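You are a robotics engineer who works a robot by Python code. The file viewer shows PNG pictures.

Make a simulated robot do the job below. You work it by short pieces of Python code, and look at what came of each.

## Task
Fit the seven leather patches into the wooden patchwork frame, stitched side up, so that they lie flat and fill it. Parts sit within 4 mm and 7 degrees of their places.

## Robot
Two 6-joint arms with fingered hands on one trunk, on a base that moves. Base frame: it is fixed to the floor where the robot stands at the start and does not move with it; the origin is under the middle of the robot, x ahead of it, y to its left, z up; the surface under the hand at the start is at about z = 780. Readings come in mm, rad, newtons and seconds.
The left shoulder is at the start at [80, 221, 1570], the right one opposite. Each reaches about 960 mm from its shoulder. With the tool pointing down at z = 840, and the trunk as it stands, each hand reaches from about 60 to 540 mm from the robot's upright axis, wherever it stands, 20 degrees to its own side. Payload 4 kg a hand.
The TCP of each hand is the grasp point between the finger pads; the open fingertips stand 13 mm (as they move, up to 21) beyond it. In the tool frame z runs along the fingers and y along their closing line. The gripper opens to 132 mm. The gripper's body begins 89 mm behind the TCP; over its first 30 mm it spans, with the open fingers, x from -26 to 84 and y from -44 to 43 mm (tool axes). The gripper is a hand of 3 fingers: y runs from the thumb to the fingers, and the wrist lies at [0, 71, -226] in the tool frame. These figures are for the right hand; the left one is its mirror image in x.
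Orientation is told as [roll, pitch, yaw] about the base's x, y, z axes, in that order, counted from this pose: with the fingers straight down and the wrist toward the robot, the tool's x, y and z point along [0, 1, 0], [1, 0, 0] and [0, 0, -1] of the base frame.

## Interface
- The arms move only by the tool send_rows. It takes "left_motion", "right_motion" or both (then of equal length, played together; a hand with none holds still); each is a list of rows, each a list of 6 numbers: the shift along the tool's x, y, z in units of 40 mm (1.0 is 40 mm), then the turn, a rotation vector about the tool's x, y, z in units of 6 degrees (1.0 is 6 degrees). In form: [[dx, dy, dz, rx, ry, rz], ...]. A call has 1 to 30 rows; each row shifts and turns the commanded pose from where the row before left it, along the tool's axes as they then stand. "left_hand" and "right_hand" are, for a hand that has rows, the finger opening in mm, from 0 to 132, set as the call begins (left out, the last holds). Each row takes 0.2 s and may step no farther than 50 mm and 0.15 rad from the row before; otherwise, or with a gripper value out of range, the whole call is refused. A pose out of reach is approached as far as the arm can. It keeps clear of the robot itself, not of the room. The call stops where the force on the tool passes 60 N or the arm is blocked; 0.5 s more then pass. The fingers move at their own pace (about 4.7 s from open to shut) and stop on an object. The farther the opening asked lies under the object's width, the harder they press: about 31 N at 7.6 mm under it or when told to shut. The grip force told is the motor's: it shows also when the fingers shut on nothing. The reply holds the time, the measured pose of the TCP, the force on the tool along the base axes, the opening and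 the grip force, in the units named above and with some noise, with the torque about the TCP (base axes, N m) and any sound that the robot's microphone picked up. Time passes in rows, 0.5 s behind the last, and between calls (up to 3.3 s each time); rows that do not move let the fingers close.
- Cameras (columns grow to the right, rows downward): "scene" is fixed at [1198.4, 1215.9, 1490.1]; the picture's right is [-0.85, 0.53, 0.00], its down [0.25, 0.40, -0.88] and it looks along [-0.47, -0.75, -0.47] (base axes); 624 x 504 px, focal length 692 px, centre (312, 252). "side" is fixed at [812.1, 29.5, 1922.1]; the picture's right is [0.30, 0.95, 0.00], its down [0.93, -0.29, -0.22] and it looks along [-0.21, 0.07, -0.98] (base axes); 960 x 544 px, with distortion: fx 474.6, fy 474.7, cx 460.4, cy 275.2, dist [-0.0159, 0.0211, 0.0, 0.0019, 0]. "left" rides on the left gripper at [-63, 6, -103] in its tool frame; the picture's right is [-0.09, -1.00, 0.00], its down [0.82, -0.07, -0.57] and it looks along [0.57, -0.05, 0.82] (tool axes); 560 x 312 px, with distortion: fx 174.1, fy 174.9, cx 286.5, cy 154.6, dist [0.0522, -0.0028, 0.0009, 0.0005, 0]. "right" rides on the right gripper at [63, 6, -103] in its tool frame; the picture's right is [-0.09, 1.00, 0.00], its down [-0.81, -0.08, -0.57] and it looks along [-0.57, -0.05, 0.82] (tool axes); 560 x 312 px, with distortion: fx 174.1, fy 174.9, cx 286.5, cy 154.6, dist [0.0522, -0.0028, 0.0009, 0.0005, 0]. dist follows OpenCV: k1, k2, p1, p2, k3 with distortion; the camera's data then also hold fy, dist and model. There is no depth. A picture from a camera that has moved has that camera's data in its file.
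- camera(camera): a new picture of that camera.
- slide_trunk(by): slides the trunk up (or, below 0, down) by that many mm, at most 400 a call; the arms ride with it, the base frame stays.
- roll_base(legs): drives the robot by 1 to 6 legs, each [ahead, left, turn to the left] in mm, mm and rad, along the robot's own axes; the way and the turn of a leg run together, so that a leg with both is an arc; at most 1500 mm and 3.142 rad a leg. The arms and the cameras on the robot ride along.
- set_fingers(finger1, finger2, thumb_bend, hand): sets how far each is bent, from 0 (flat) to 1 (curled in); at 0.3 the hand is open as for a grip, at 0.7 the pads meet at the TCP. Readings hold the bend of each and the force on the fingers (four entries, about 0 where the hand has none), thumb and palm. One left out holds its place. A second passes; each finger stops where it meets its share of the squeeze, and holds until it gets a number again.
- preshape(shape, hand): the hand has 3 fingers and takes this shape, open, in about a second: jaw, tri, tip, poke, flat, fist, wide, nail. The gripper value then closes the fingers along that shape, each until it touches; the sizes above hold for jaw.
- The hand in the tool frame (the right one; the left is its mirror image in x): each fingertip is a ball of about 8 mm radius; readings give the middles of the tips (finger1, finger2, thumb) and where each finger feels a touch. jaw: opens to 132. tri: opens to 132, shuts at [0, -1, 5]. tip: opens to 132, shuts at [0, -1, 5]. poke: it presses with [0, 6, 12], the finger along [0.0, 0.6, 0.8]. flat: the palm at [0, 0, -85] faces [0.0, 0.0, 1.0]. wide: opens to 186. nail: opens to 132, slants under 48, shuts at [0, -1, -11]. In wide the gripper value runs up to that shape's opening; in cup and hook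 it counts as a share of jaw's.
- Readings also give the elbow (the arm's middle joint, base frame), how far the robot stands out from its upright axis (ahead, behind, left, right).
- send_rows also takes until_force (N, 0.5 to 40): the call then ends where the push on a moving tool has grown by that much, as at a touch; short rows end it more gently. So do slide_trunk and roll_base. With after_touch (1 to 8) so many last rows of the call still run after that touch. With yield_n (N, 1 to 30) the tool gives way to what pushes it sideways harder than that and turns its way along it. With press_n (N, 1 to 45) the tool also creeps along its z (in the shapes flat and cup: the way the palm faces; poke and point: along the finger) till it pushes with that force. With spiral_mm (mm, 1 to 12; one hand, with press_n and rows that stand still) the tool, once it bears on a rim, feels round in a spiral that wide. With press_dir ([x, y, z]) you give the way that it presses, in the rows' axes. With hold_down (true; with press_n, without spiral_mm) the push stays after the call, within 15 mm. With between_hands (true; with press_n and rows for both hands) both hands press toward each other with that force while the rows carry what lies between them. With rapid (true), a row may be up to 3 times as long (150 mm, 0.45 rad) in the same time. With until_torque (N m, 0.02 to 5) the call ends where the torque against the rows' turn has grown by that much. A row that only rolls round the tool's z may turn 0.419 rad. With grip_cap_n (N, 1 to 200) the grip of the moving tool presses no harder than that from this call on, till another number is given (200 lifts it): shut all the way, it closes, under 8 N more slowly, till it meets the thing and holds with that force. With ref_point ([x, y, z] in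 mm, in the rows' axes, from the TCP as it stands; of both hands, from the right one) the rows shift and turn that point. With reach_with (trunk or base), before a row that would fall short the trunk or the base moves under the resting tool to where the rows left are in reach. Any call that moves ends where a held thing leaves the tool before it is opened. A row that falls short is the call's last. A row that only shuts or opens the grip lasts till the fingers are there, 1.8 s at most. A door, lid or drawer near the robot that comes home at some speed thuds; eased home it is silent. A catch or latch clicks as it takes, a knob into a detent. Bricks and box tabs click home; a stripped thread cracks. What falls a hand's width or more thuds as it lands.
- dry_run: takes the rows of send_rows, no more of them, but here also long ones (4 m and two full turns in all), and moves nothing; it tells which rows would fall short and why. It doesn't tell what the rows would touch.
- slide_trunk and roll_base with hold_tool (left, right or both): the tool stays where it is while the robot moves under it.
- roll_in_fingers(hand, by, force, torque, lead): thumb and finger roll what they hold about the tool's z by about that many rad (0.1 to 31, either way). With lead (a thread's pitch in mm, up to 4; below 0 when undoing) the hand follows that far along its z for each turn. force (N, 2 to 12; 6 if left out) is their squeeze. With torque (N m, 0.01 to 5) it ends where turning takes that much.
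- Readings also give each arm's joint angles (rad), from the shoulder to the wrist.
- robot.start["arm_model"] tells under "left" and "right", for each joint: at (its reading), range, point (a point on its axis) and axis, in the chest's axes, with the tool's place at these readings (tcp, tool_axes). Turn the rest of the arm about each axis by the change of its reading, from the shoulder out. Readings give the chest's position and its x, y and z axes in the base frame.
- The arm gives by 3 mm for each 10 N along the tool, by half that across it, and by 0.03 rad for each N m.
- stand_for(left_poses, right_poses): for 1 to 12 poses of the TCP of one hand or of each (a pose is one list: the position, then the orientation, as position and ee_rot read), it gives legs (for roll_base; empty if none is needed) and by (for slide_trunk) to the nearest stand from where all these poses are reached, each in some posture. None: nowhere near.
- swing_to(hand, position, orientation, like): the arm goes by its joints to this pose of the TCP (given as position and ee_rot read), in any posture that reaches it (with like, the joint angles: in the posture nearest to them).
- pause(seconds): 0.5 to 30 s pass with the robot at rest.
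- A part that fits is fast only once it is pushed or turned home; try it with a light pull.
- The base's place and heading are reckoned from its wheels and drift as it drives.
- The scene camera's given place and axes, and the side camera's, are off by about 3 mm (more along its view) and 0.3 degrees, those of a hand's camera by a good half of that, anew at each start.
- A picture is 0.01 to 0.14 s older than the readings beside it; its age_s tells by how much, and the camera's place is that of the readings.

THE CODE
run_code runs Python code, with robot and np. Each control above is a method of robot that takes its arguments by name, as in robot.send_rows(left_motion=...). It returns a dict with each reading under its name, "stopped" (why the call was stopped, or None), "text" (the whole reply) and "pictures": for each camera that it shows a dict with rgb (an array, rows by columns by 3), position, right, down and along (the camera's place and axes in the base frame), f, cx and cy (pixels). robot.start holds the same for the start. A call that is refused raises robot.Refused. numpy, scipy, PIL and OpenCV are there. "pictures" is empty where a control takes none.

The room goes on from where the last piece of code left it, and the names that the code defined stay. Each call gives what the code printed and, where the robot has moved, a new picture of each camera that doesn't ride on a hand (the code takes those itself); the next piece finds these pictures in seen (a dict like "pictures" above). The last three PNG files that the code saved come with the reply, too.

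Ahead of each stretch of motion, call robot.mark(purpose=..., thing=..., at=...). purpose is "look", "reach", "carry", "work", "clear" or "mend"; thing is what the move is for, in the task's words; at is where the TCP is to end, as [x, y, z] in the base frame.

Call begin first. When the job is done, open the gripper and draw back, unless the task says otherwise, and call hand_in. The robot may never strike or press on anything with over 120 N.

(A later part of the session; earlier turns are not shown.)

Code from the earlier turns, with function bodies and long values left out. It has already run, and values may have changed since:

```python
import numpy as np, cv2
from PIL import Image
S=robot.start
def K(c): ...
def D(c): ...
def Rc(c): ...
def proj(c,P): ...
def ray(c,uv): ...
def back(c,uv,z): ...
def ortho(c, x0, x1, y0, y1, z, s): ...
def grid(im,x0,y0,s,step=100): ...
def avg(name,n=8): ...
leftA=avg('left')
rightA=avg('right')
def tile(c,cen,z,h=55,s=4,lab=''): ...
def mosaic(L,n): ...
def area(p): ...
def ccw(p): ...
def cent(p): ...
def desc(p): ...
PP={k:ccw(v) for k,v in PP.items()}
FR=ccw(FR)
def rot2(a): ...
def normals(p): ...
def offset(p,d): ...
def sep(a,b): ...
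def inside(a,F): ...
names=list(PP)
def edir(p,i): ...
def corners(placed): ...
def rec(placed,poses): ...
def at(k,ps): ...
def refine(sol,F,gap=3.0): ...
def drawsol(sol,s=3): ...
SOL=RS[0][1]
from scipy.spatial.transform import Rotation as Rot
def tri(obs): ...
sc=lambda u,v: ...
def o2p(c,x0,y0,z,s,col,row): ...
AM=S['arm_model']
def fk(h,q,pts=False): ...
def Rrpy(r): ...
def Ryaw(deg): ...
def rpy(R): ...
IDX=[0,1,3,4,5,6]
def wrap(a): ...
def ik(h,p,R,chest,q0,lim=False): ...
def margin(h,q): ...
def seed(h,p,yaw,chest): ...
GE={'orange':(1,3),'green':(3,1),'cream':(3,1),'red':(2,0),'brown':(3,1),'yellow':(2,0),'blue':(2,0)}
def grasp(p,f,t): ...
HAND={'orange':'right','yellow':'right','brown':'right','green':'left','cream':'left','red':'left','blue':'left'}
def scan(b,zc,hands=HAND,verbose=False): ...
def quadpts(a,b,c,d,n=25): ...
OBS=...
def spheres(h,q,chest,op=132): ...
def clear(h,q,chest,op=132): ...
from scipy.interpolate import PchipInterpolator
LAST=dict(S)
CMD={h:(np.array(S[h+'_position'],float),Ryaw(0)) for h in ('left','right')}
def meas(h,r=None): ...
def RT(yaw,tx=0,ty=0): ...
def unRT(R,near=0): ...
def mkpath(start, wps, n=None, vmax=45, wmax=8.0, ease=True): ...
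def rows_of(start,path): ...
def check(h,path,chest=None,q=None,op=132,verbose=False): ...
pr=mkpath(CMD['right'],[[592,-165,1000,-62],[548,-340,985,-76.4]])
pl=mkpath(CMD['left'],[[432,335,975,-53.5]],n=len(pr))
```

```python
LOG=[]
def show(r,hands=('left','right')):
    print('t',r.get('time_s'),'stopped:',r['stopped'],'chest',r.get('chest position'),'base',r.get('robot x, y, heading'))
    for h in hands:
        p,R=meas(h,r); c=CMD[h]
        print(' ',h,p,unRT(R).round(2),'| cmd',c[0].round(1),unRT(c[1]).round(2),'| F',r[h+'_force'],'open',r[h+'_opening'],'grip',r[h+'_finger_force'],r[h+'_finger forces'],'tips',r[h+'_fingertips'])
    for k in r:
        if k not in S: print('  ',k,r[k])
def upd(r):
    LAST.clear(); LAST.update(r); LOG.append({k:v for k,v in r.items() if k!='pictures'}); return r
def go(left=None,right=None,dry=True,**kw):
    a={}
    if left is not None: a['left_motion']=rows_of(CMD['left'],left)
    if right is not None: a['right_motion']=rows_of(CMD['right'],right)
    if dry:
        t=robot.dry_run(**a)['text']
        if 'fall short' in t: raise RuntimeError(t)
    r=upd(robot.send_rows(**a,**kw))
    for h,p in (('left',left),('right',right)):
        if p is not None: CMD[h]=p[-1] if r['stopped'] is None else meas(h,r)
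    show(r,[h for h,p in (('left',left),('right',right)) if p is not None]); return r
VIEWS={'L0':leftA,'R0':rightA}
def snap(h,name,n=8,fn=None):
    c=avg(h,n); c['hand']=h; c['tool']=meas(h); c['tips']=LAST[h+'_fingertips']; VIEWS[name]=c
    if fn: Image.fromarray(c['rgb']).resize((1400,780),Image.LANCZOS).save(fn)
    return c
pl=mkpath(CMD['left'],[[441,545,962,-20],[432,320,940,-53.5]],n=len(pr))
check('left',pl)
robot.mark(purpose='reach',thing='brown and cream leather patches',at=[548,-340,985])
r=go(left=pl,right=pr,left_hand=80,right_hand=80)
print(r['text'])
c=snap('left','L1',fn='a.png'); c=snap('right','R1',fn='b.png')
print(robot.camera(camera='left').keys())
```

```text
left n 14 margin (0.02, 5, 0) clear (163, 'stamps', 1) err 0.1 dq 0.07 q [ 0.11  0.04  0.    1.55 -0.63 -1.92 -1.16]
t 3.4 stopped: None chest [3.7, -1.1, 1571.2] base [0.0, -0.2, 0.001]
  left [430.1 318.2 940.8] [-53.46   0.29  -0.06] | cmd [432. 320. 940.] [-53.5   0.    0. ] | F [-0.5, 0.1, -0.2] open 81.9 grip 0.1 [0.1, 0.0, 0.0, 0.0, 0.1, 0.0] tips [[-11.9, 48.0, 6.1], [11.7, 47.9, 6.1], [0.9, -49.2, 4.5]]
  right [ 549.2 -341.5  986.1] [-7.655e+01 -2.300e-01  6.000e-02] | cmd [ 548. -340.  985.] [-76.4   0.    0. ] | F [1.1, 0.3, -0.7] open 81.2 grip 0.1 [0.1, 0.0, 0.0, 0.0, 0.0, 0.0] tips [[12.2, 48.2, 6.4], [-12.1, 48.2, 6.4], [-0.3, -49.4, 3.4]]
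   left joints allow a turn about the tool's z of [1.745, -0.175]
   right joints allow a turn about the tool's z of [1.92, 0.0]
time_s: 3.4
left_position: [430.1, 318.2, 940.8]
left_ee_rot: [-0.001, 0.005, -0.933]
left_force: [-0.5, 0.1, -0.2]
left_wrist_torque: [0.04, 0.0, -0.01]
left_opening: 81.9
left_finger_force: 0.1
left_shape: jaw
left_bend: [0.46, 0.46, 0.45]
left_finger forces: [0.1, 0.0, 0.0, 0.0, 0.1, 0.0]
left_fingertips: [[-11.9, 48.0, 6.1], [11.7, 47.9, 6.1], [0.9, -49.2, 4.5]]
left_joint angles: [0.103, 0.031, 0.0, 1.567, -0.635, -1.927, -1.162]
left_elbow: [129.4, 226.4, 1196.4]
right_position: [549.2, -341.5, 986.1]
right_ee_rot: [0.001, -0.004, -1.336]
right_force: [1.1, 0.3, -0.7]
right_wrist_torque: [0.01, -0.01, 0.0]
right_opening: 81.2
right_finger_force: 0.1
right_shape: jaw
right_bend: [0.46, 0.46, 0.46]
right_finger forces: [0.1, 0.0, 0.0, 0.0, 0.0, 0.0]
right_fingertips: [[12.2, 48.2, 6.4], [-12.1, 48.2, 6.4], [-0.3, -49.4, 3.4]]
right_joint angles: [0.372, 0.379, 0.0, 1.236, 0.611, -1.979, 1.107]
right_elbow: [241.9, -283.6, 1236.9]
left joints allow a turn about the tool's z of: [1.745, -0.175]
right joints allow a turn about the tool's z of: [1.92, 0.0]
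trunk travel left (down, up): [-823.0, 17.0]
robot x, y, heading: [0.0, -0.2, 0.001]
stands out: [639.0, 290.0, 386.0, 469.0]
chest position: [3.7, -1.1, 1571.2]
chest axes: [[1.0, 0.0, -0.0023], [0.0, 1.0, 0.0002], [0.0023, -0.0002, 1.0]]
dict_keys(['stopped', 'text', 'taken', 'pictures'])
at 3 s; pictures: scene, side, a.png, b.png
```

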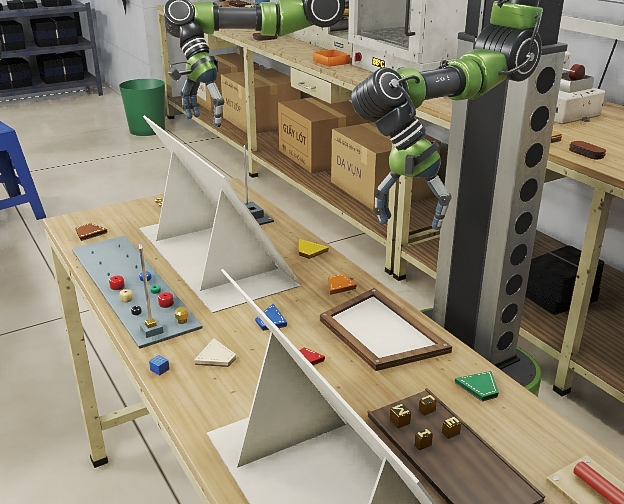

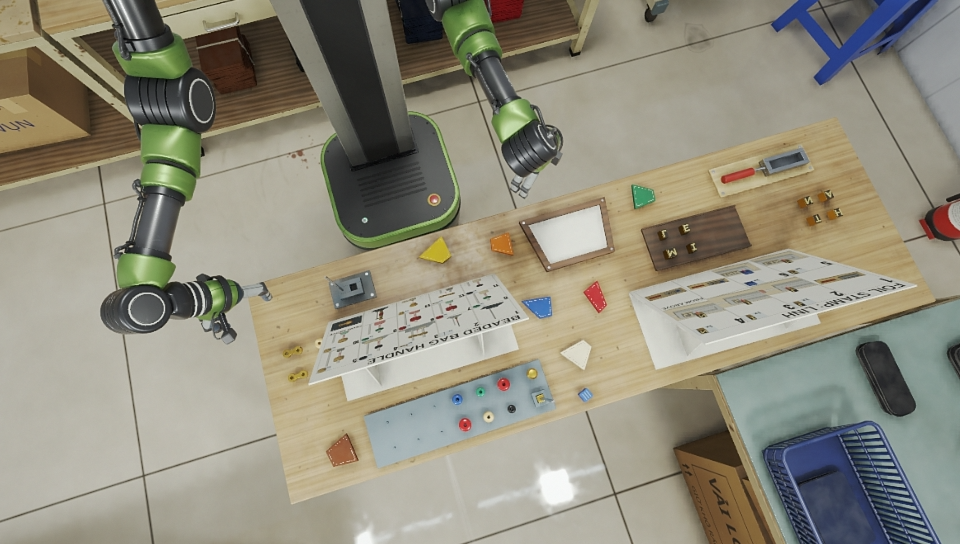

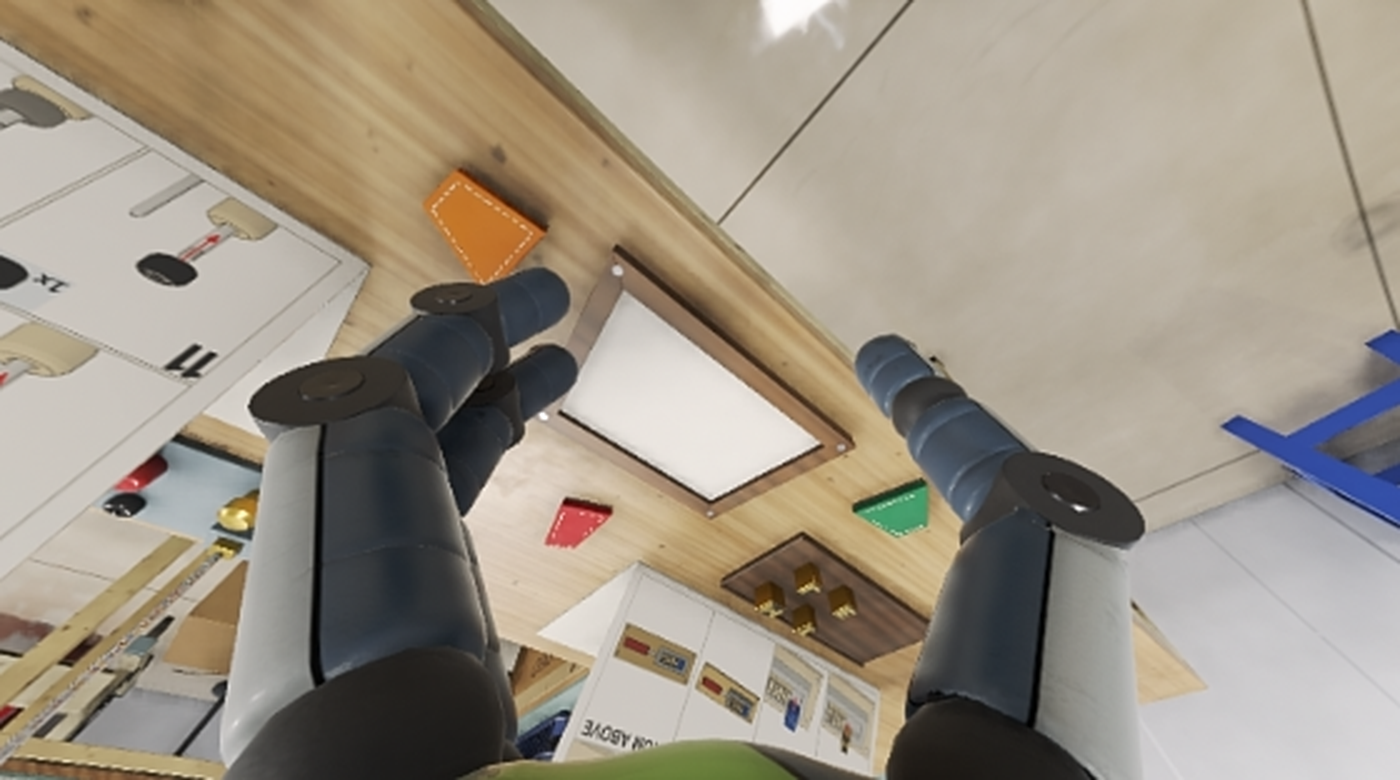

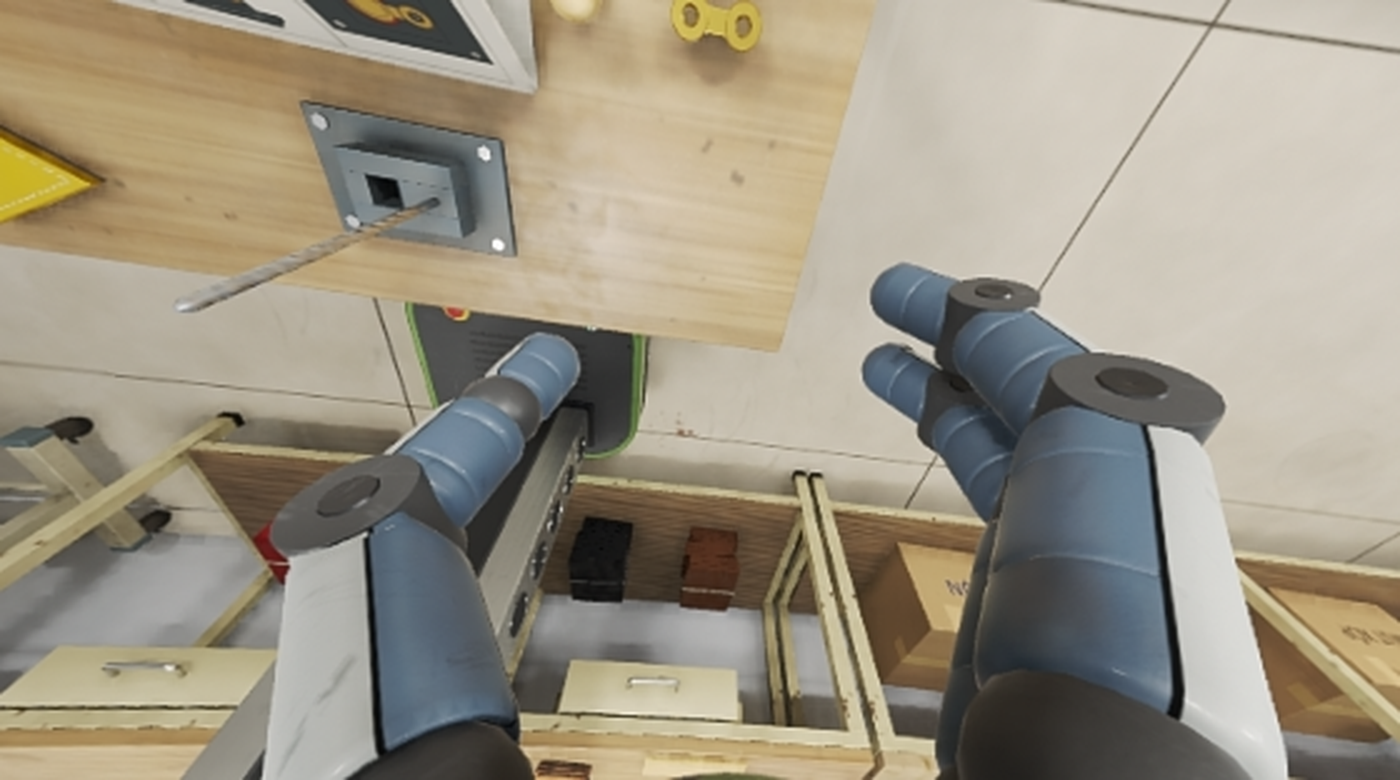

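```python
np.set_printoptions(suppress=True,linewidth=160)
sideB=avg('side',16); sceneB=avg('scene',16)
L=[robot.camera(camera='left')['pictures']['left'] for i in range(12)]
print('cam noise',np.std([a['position'] for a in L],0),np.std([a['along'] for a in L],0))
for h in ('left','right'):
    print(h,min(clear(h,np.array(LAST[h+'_joint angles']),np.array(LAST['chest position'])+np.array([325,12,0])*f,82) for f in np.linspace(0,1,40)))
robot.mark(purpose='reach',thing='brown and cream leather patches',at=[873,-328,985])
def basemove(fn,**kw):
    before={h:meas(h) for h in CMD}; b0=np.array(LAST['robot x, y, heading']); z0=LAST['trunk travel left (down, up)'][0]
    r=upd(fn(**kw)); b1=np.array(r['robot x, y, heading']); dz=z0-r['trunk travel left (down, up)'][0]
    Rz=Rot.from_euler('z',b1[2]-b0[2]).as_matrix()
    for h in CMD: CMD[h]=(Rz@(CMD[h][0]-[*b0[:2],0])+[*b1[:2],dz],Rz@CMD[h][1])
    show(r); return r
r=basemove(robot.roll_base,legs=[[325,12,0]])
c=snap('left','L2',fn='a.png'); c=snap('right','R2',fn='b.png')
```

```text
cam noise [0. 0. 0.] [0. 0. 0.]
left (77, 'sign1')
right (45, 'sign1')
t 6.5 stopped: None chest [330.4, 11.8, 1570.3] base [324.7, 12.8, -0.004]
  left [758.3 330.3 940.2] [-53.51   0.34  -0.06] | cmd [758.3 330.8 940. ] [-53.79   0.     0.  ] | F [0.2, 0.1, -1.2] open 81.9 grip 0.0 [0.0, 0.0, 0.0, 0.0, 0.1, 0.0] tips [[-11.9, 48.0, 6.1], [11.7, 47.9, 6.1], [0.9, -49.2, 4.5]]
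  right [ 875.2 -329.3  985.4] [-76.43   0.06  -0.17] | cmd [ 871.  -329.7  985. ] [-76.69   0.     0.  ] | F [0.5, 0.4, 0.3] open 81.2 grip 0.0 [0.0, 0.0, 0.0, 0.0, 0.0, 0.0] tips [[12.2, 48.2, 6.4], [-12.1, 48.2, 6.4], [-0.3, -49.4, 3.4]]
at 6 s; pictures: scene, side, a.png, b.png
```

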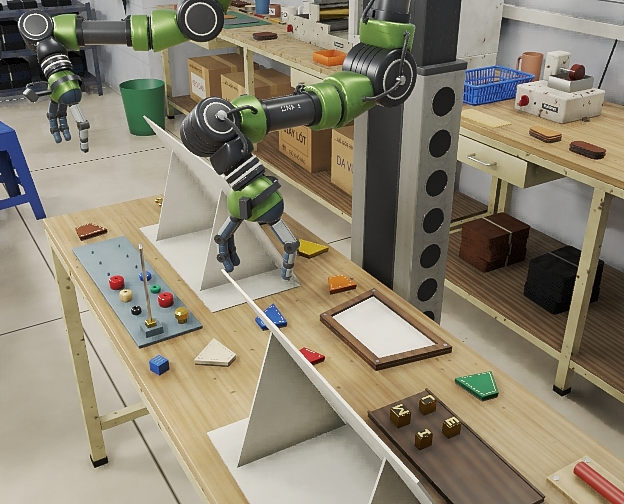

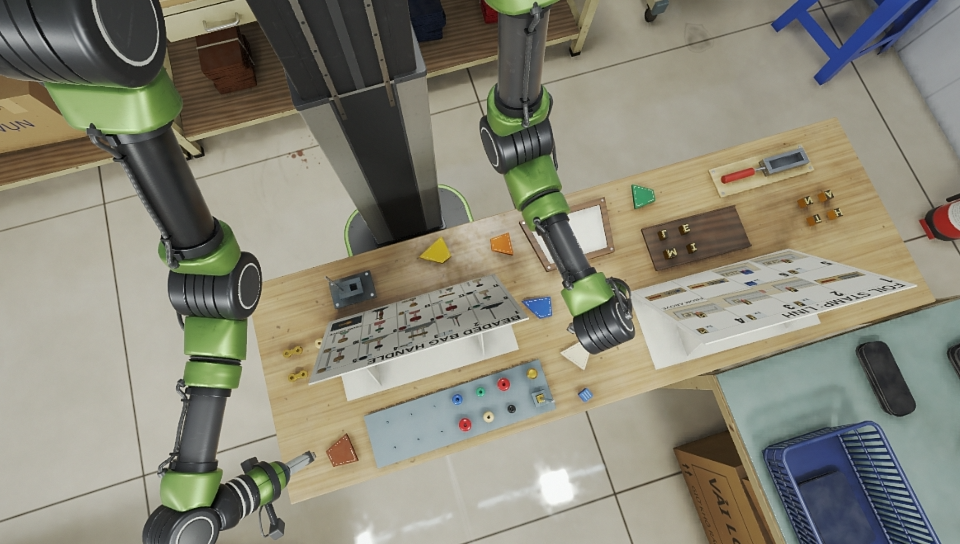

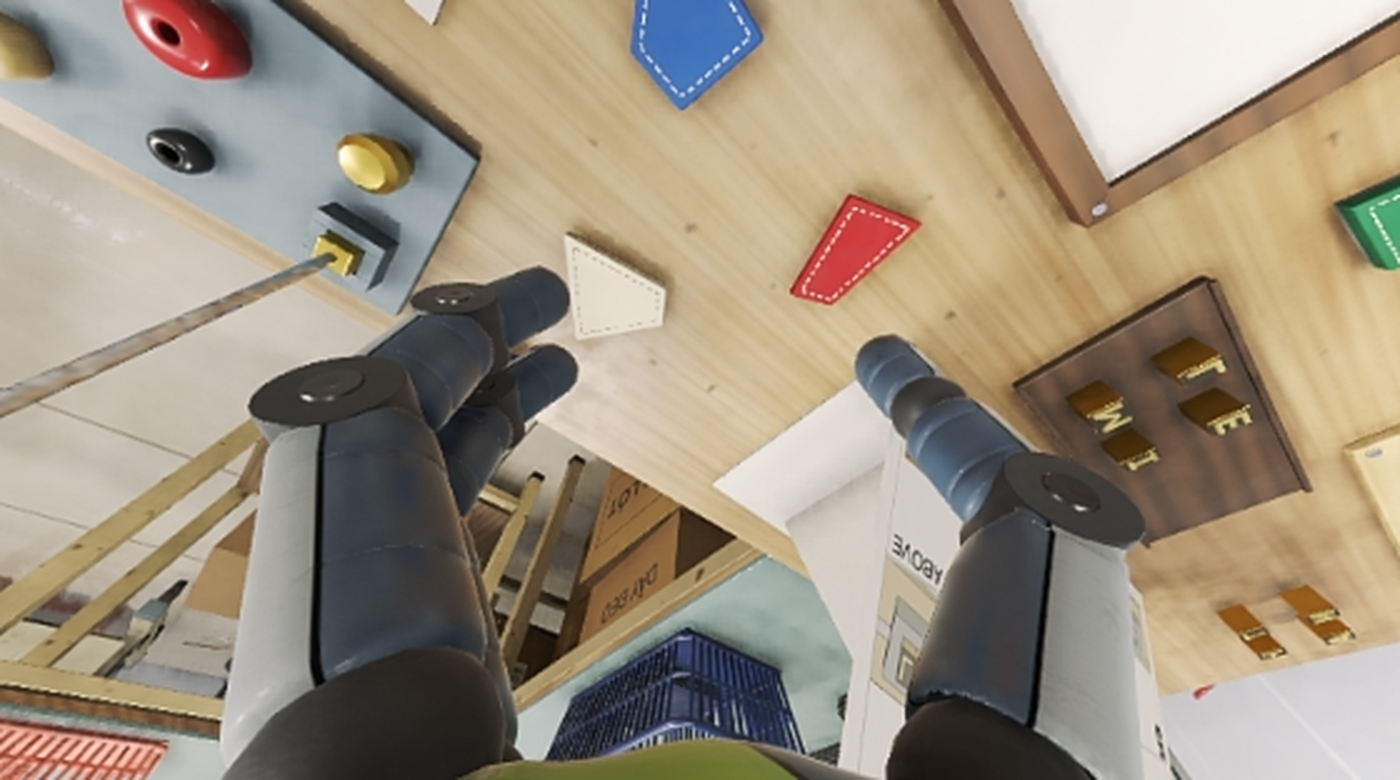

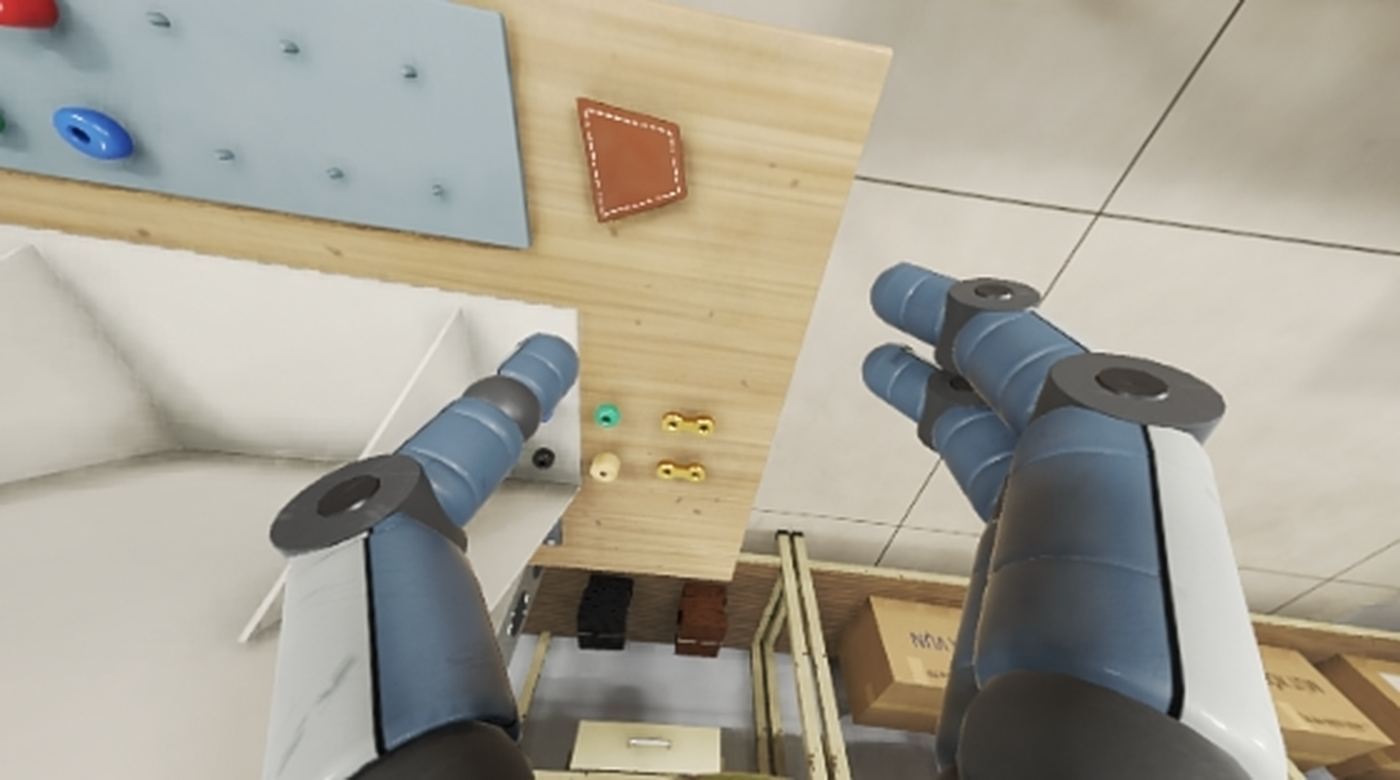

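```python
from scipy.ndimage import map_coordinates, gaussian_filter1d
def samp(c,uv):
    im=c.setdefault('_f',c['rgb'].astype(np.float32))
    sh=uv.shape[:-1]; u=uv.reshape(-1,sh[-1],2).astype(np.float32)
    return cv2.remap(im,u[...,0].copy(),u[...,1].copy(),cv2.INTER_CUBIC).reshape(*sh,3)
def edgepts(c,A,B,win=2.5,seg=5.0,m=0.1,thr=8,mask=None,lo=None):
    # A,B 3D; returns image points on the strongest colour step near the projected edge
    A=np.array(A,float);B=np.array(B,float); ab=proj(c,[A,B]); L=np.linalg.norm(ab[1]-ab[0])*(1-2*m)
    n=max(2,int(L/seg)); ts=np.linspace(m,1-m,n+1); out=[]; H,W=c['rgb'].shape[:2]
    s=np.arange(-win-1.5,win+1.51,.1)
    for t0,t1 in zip(ts[:-1],ts[1:]):
        P=A+np.linspace(t0,t1,9)[:,None]*(B-A)
        if ((P-c['position'])@c['along']).min()<20: continue
        uv=proj(c,P); d=uv[-1]-uv[0]; d/=np.linalg.norm(d); nn=np.array([-d[1],d[0]])
        if uv[:,0].min()<4 or uv[:,1].min()<4 or uv[:,0].max()>W-5 or uv[:,1].max()>H-5: continue
        if mask is not None and mask[np.round(uv[:,1]).astype(int),np.round(uv[:,0]).astype(int)].any(): continue
        pr=samp(c,uv[:,None]+s[None,:,None]*nn).mean(0)
        g=np.linalg.norm(gaussian_filter1d(pr,5,axis=0,order=1,mode='nearest'),axis=1)*10
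        ok=np.abs(s)<=win; i=np.argmax(np.where(ok,g,0))
        if g[i]<thr or not(ok[i-1] and ok[i+1]): continue
        out.append(uv[4]+nn*s[i])
    return np.array(out).reshape(-1,2)
def fitline(p):
    w=np.ones(len(p))
    for i in range(6):
        m=(p*w[:,None]).sum(0)/w.sum(); n=np.linalg.svd((p-m)*np.sqrt(w)[:,None])[2][1]; r=(p-m)@n; w=1/(1+(r/.3)**2)
    return n,n@m
def fitpoly(c,p,zt,zb,wins=(5,2.5,1.5),mask=None):
    for win in wins:
        N=normals(p); Ls=[]
        for i in range(4):
            a,b=p[i],p[(i+1)%4]; facing=(c['position'][:2]-a)@N[i]>0; z=zb if facing else zt
            e=edgepts(c,[*a,z],[*b,z],win,mask=mask,seg=4)
            Ls.append(fitline(back(c,e,z)[:,:2]) if len(e)>=3 else (N[i],N[i]@a))
        p=np.array([np.linalg.solve([Ls[i-1][0],Ls[i][0]],[Ls[i-1][1],Ls[i][1]]) for i in range(4)])
    return p
def otile(c,polys,z,cen=None,h=55,s=5,lab=''):
    cen=cent(polys[0]) if cen is None else cen; im=tile(c,cen,z,h,s,lab)
    for p in polys:
        if p.shape[1]==3: p=back(c,proj(c,p),z)[:,:2]
        cv2.polylines(im,[np.round((p-cen+h)[:,::-1]*s*16).astype(np.int32)],True,(255,0,255),1,cv2.LINE_AA,4)
    return im
ZT,ZB=790,780
T=[]
for v,k in [('R2','brown'),('L2','cream'),('L2','red'),('L2','blue'),('L1','orange'),('L0','green'),('R0','yellow'),('L1','red'),('L1','green')]:
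    T.append(otile(VIEWS[v],[PP[k]],ZT,lab=v+k,s=4))
Image.fromarray(mosaic(T,3)).save('a.png')
Image.fromarray(mosaic([otile(VIEWS[v],[FR],793,h=125,s=3) for v in ('L1','L2')],2)).save('b.png')
```

```text
Traceback (most recent call last):
  File "code12", line 48, in <module>
    Image.fromarray(mosaic(T,3)).save('a.png')
                    ~~~~~~^^^^^
  File "code3", line 9, in mosaic
    return np.vstack([np.hstack(L[i:i+n]) for i in range(0,len(L),n)])
           ~~~~~~~~~^^^^^^^^^^^^^^^^^^^^^^^^^^^^^^^^^^^^^^^^^^^^^^^^^^
ValueError: all the input array dimensions except for the concatenation axis must match exactly, but along dimension 1, the array at index 0 has size 1320 and the array at index 1 has size 1321
at 6 s; pictures: none, as the robot has not moved
```

```python
def tile(c,cen,z,h=55,s=4,lab=''):
    n=int(round(2*h*s)); im=ortho(c,cen[0]-h,cen[0]+h+1,cen[1]-h,cen[1]+h+1,z,s)[:n,:n].copy()
    cv2.putText(im,lab,(4,14),0,0.5,(0,0,0),1); return im
T=[]
for v,k in [('R2','brown'),('L2','cream'),('L2','red'),('L2','blue'),('L1','orange'),('L0','green'),('R0','yellow'),('L1','red'),('L1','green')]:
    T.append(otile(VIEWS[v],[PP[k]],ZT,lab=v+k,s=4))
Image.fromarray(mosaic(T,3)).save('a.png')
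Image.fromarray(mosaic([otile(VIEWS[v],[FR],793,h=125,s=3) for v in ('L1','L2')],2)).save('b.png')
```

```text
at 6 s; pictures: a.png, b.png
```

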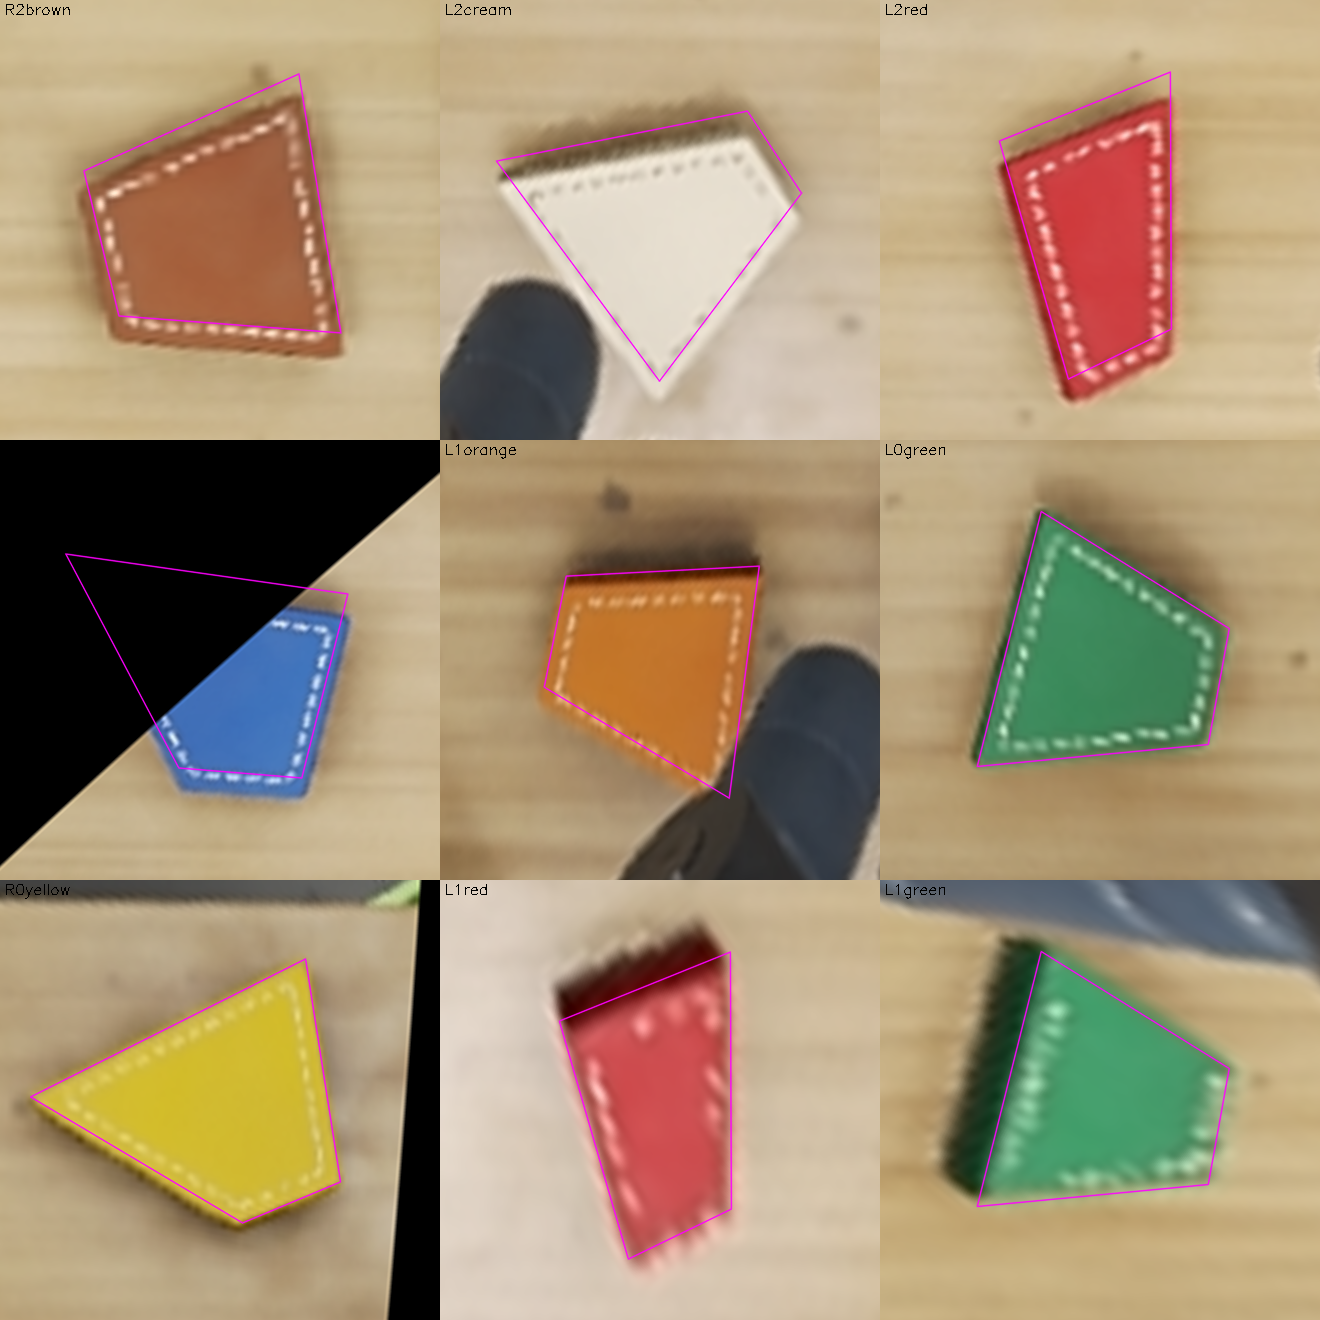

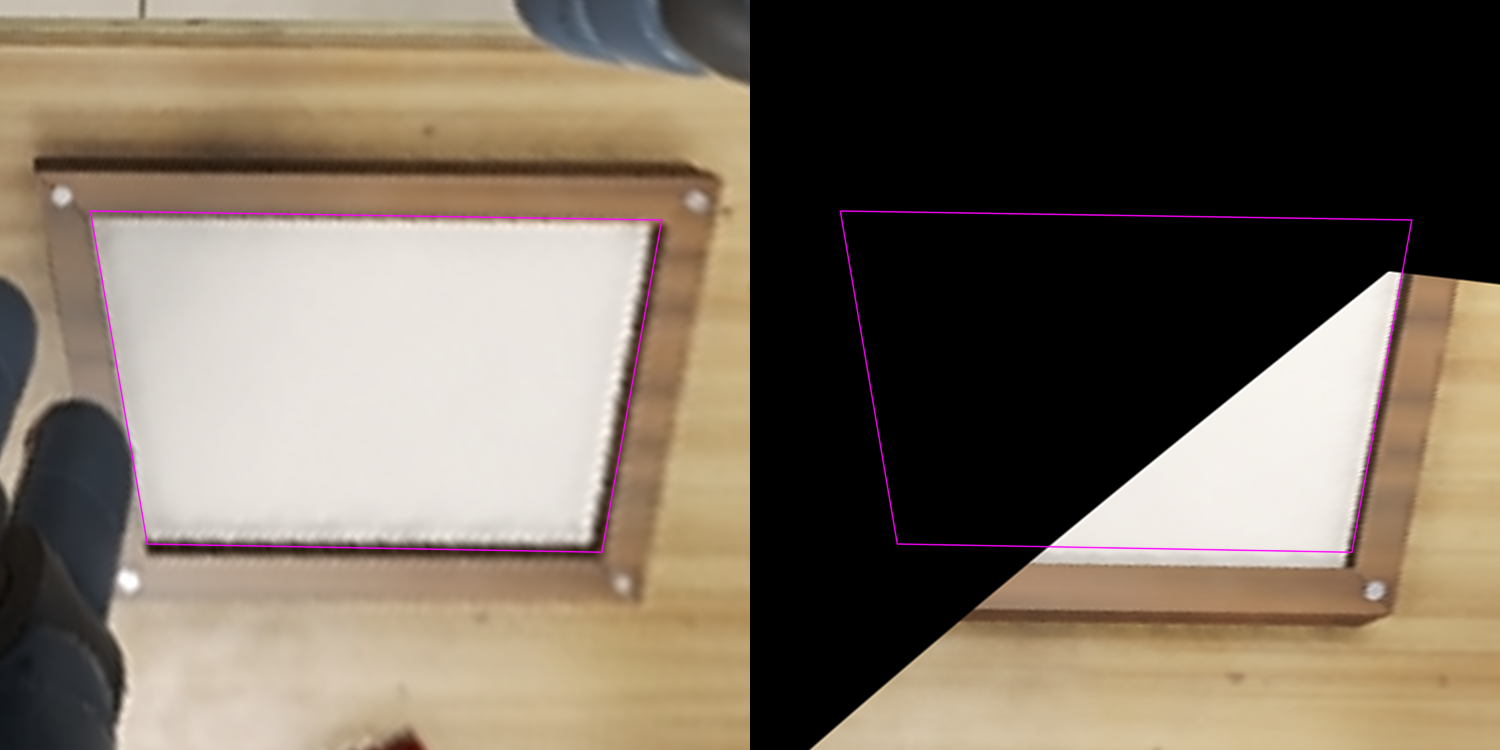

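```python
CUR={k:PP[k]+[5.5,0] for k in names}
CUR['brown']=fitpoly(VIEWS['R2'],CUR['brown']+[0,-.5],790,780,wins=(1.5,1.2))
CUR['cream']=fitpoly(VIEWS['L2'],CUR['cream'],790,790,wins=(1.5,1.2))
CUR['red']=fitpoly(VIEWS['L2'],CUR['red'],790,780,wins=(1.5,1.2))
for k in ('brown','cream','red'): print(k,desc(CUR[k]),grasp(CUR[k],*GE[k]))
gb=grasp(CUR['brown'],*GE['brown']); gc=grasp(CUR['cream'],*GE['cream'])
robot.mark(purpose='reach',thing='brown and cream leather patches',at=[*gb[0],828])
r=basemove(robot.slide_trunk,by=-68)
pr=mkpath(CMD['right'],[[*gb[0],828,gb[1]]],n=6); pl=mkpath(CMD['left'],[[*gc[0],828,gc[1]]],n=6)
check('right',pr,op=80); check('left',pl,op=80)
check('right',[(np.r_[gb[0],795],RT(gb[1]))],op=80); check('left',[(np.r_[gc[0],795],RT(gc[1]))],op=80)
r=go(left=pl,right=pr,left_hand=69,right_hand=68)
c=snap('left','L3',fn='a.png'); c=snap('right','R3',fn='b.png')
Image.fromarray(mosaic([otile(VIEWS[v],[CUR[k]],790,s=6) for v,k in (('L3','cream'),('R3','brown'))],2)).save('c.png')
```

```text
brown <104.4> 56.4 <76.4> 65.2 <74.9> 57.3 <104.3> 37.0  area 2813 dirs [  85.6 -170.8  -65.7   10. ] (array([ 887.59212375, -279.22552399]), np.float64(-80.00451463146712), np.float64(55.066608672658504), (np.float64(6.1917634923914875), np.float64(6.1917634923914875), np.float64(0.07531083456956367)))
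cream <73.8> 59.5 <109.1> 24.2 <112.7> 64.7 <64.4> 68.7  area 2684 dirs [ 142.5 -146.6  -79.3   36.3] (array([836.71497373, 317.56079048]), np.float64(-53.74054125556746), np.float64(57.91701411605368), (np.float64(8.674329160316688), np.float64(15.482791149823925), np.float64(0.0)))
red <79.7> 25.9 <116.1> 64.7 <68.4> 43.3 <95.8> 62.5  area 2098 dirs [ 116.5 -179.6  -68.    16.2] (array([726.87461894, 403.52005544]), np.float64(-157.99440144994875), np.float64(60.442353731358935), (np.float64(3.5700454307004748), np.float64(3.5700454307004748), np.float64(-1.2295301463376376)))
t 7.9 stopped: None chest [329.4, 12.1, 1501.5] base [324.6, 12.8, -0.004]
  left [757.1 330.7 872.9] [-53.51   0.23  -0.06] | cmd [758.2 330.8 872. ] [-53.79   0.     0.  ] | F [0.5, 0.0, 0.8] open 81.9 grip 0.0 [0.0, 0.0, 0.0, 0.1, 0.1, 0.0] tips [[-11.9, 48.0, 6.1], [11.7, 47.9, 6.1], [0.9, -49.2, 4.5]]
  right [ 874.1 -328.3  918.9] [-76.55   0.06  -0.06] | cmd [ 870.9 -329.7  917. ] [-76.69   0.     0.  ] | F [0.1, 0.0, 0.0] open 81.2 grip 0.0 [0.0, 0.0, 0.1, 0.0, 0.0, 0.0] tips [[12.2, 48.2, 6.4], [-12.1, 48.2, 6.4], [-0.3, -49.4, 3.4]]
right n 6 margin (0.06, 5, 0) clear (50, 'sign1', 5) err 0.0 dq 0.08 q [ 0.27  0.43  0.    0.88  0.62 -1.64  1.06]
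left n 6 margin (0.1, 5, 0) clear (33, 'sign1', 4) err 0.0 dq 0.10 q [ 0.06  0.29  0.    1.09 -0.58 -1.77 -1.  ]
right n 1 margin (0.49, 5, 0) clear (48, 'sign1', 0) err 0.0 dq 0.58 q [ 0.27  0.51  0.    0.65  0.62 -1.52  0.97]
left n 1 margin (0.34, 5, 0) clear (26, 'rod2', 0) err 0.0 dq 0.65 q [ 0.06  0.34  0.    0.92 -0.57 -1.67 -0.94]
t 10.7 stopped: None chest [329.8, 12.3, 1501.5] base [324.6, 12.8, -0.004]
  left [835.6 319.8 829.8] [-53.51   0.23  -0.06] | cmd [836.7 317.6 828. ] [-53.74   0.     0.  ] | F [-0.5, -0.5, -1.3] open 68.8 grip 0.1 [0.0, 0.1, 0.0, 0.0, 0.0, 0.0] tips [[-12.0, 41.3, 4.2], [12.2, 41.9, 5.7], [0.2, -44.5, 3.5]]
  right [ 888.4 -279.   830.7] [-79.76   0.23  -0.06] | cmd [ 887.6 -279.2  828. ] [-80.   0.   0.] | F [-1.1, -0.3, -0.5] open 67.6 grip 0.0 [0.0, 0.0, 0.0, 0.0, 0.1, 0.0] tips [[11.5, 41.9, 5.2], [-11.3, 41.6, 5.7], [-0.6, -42.7, 4.2]]
   left joints allow a turn about the tool's z of [1.92, -0.698]
   right joints allow a turn about the tool's z of [1.745, -4.189]
at 11 s; pictures: scene, side, a.png, b.png, c.png
```

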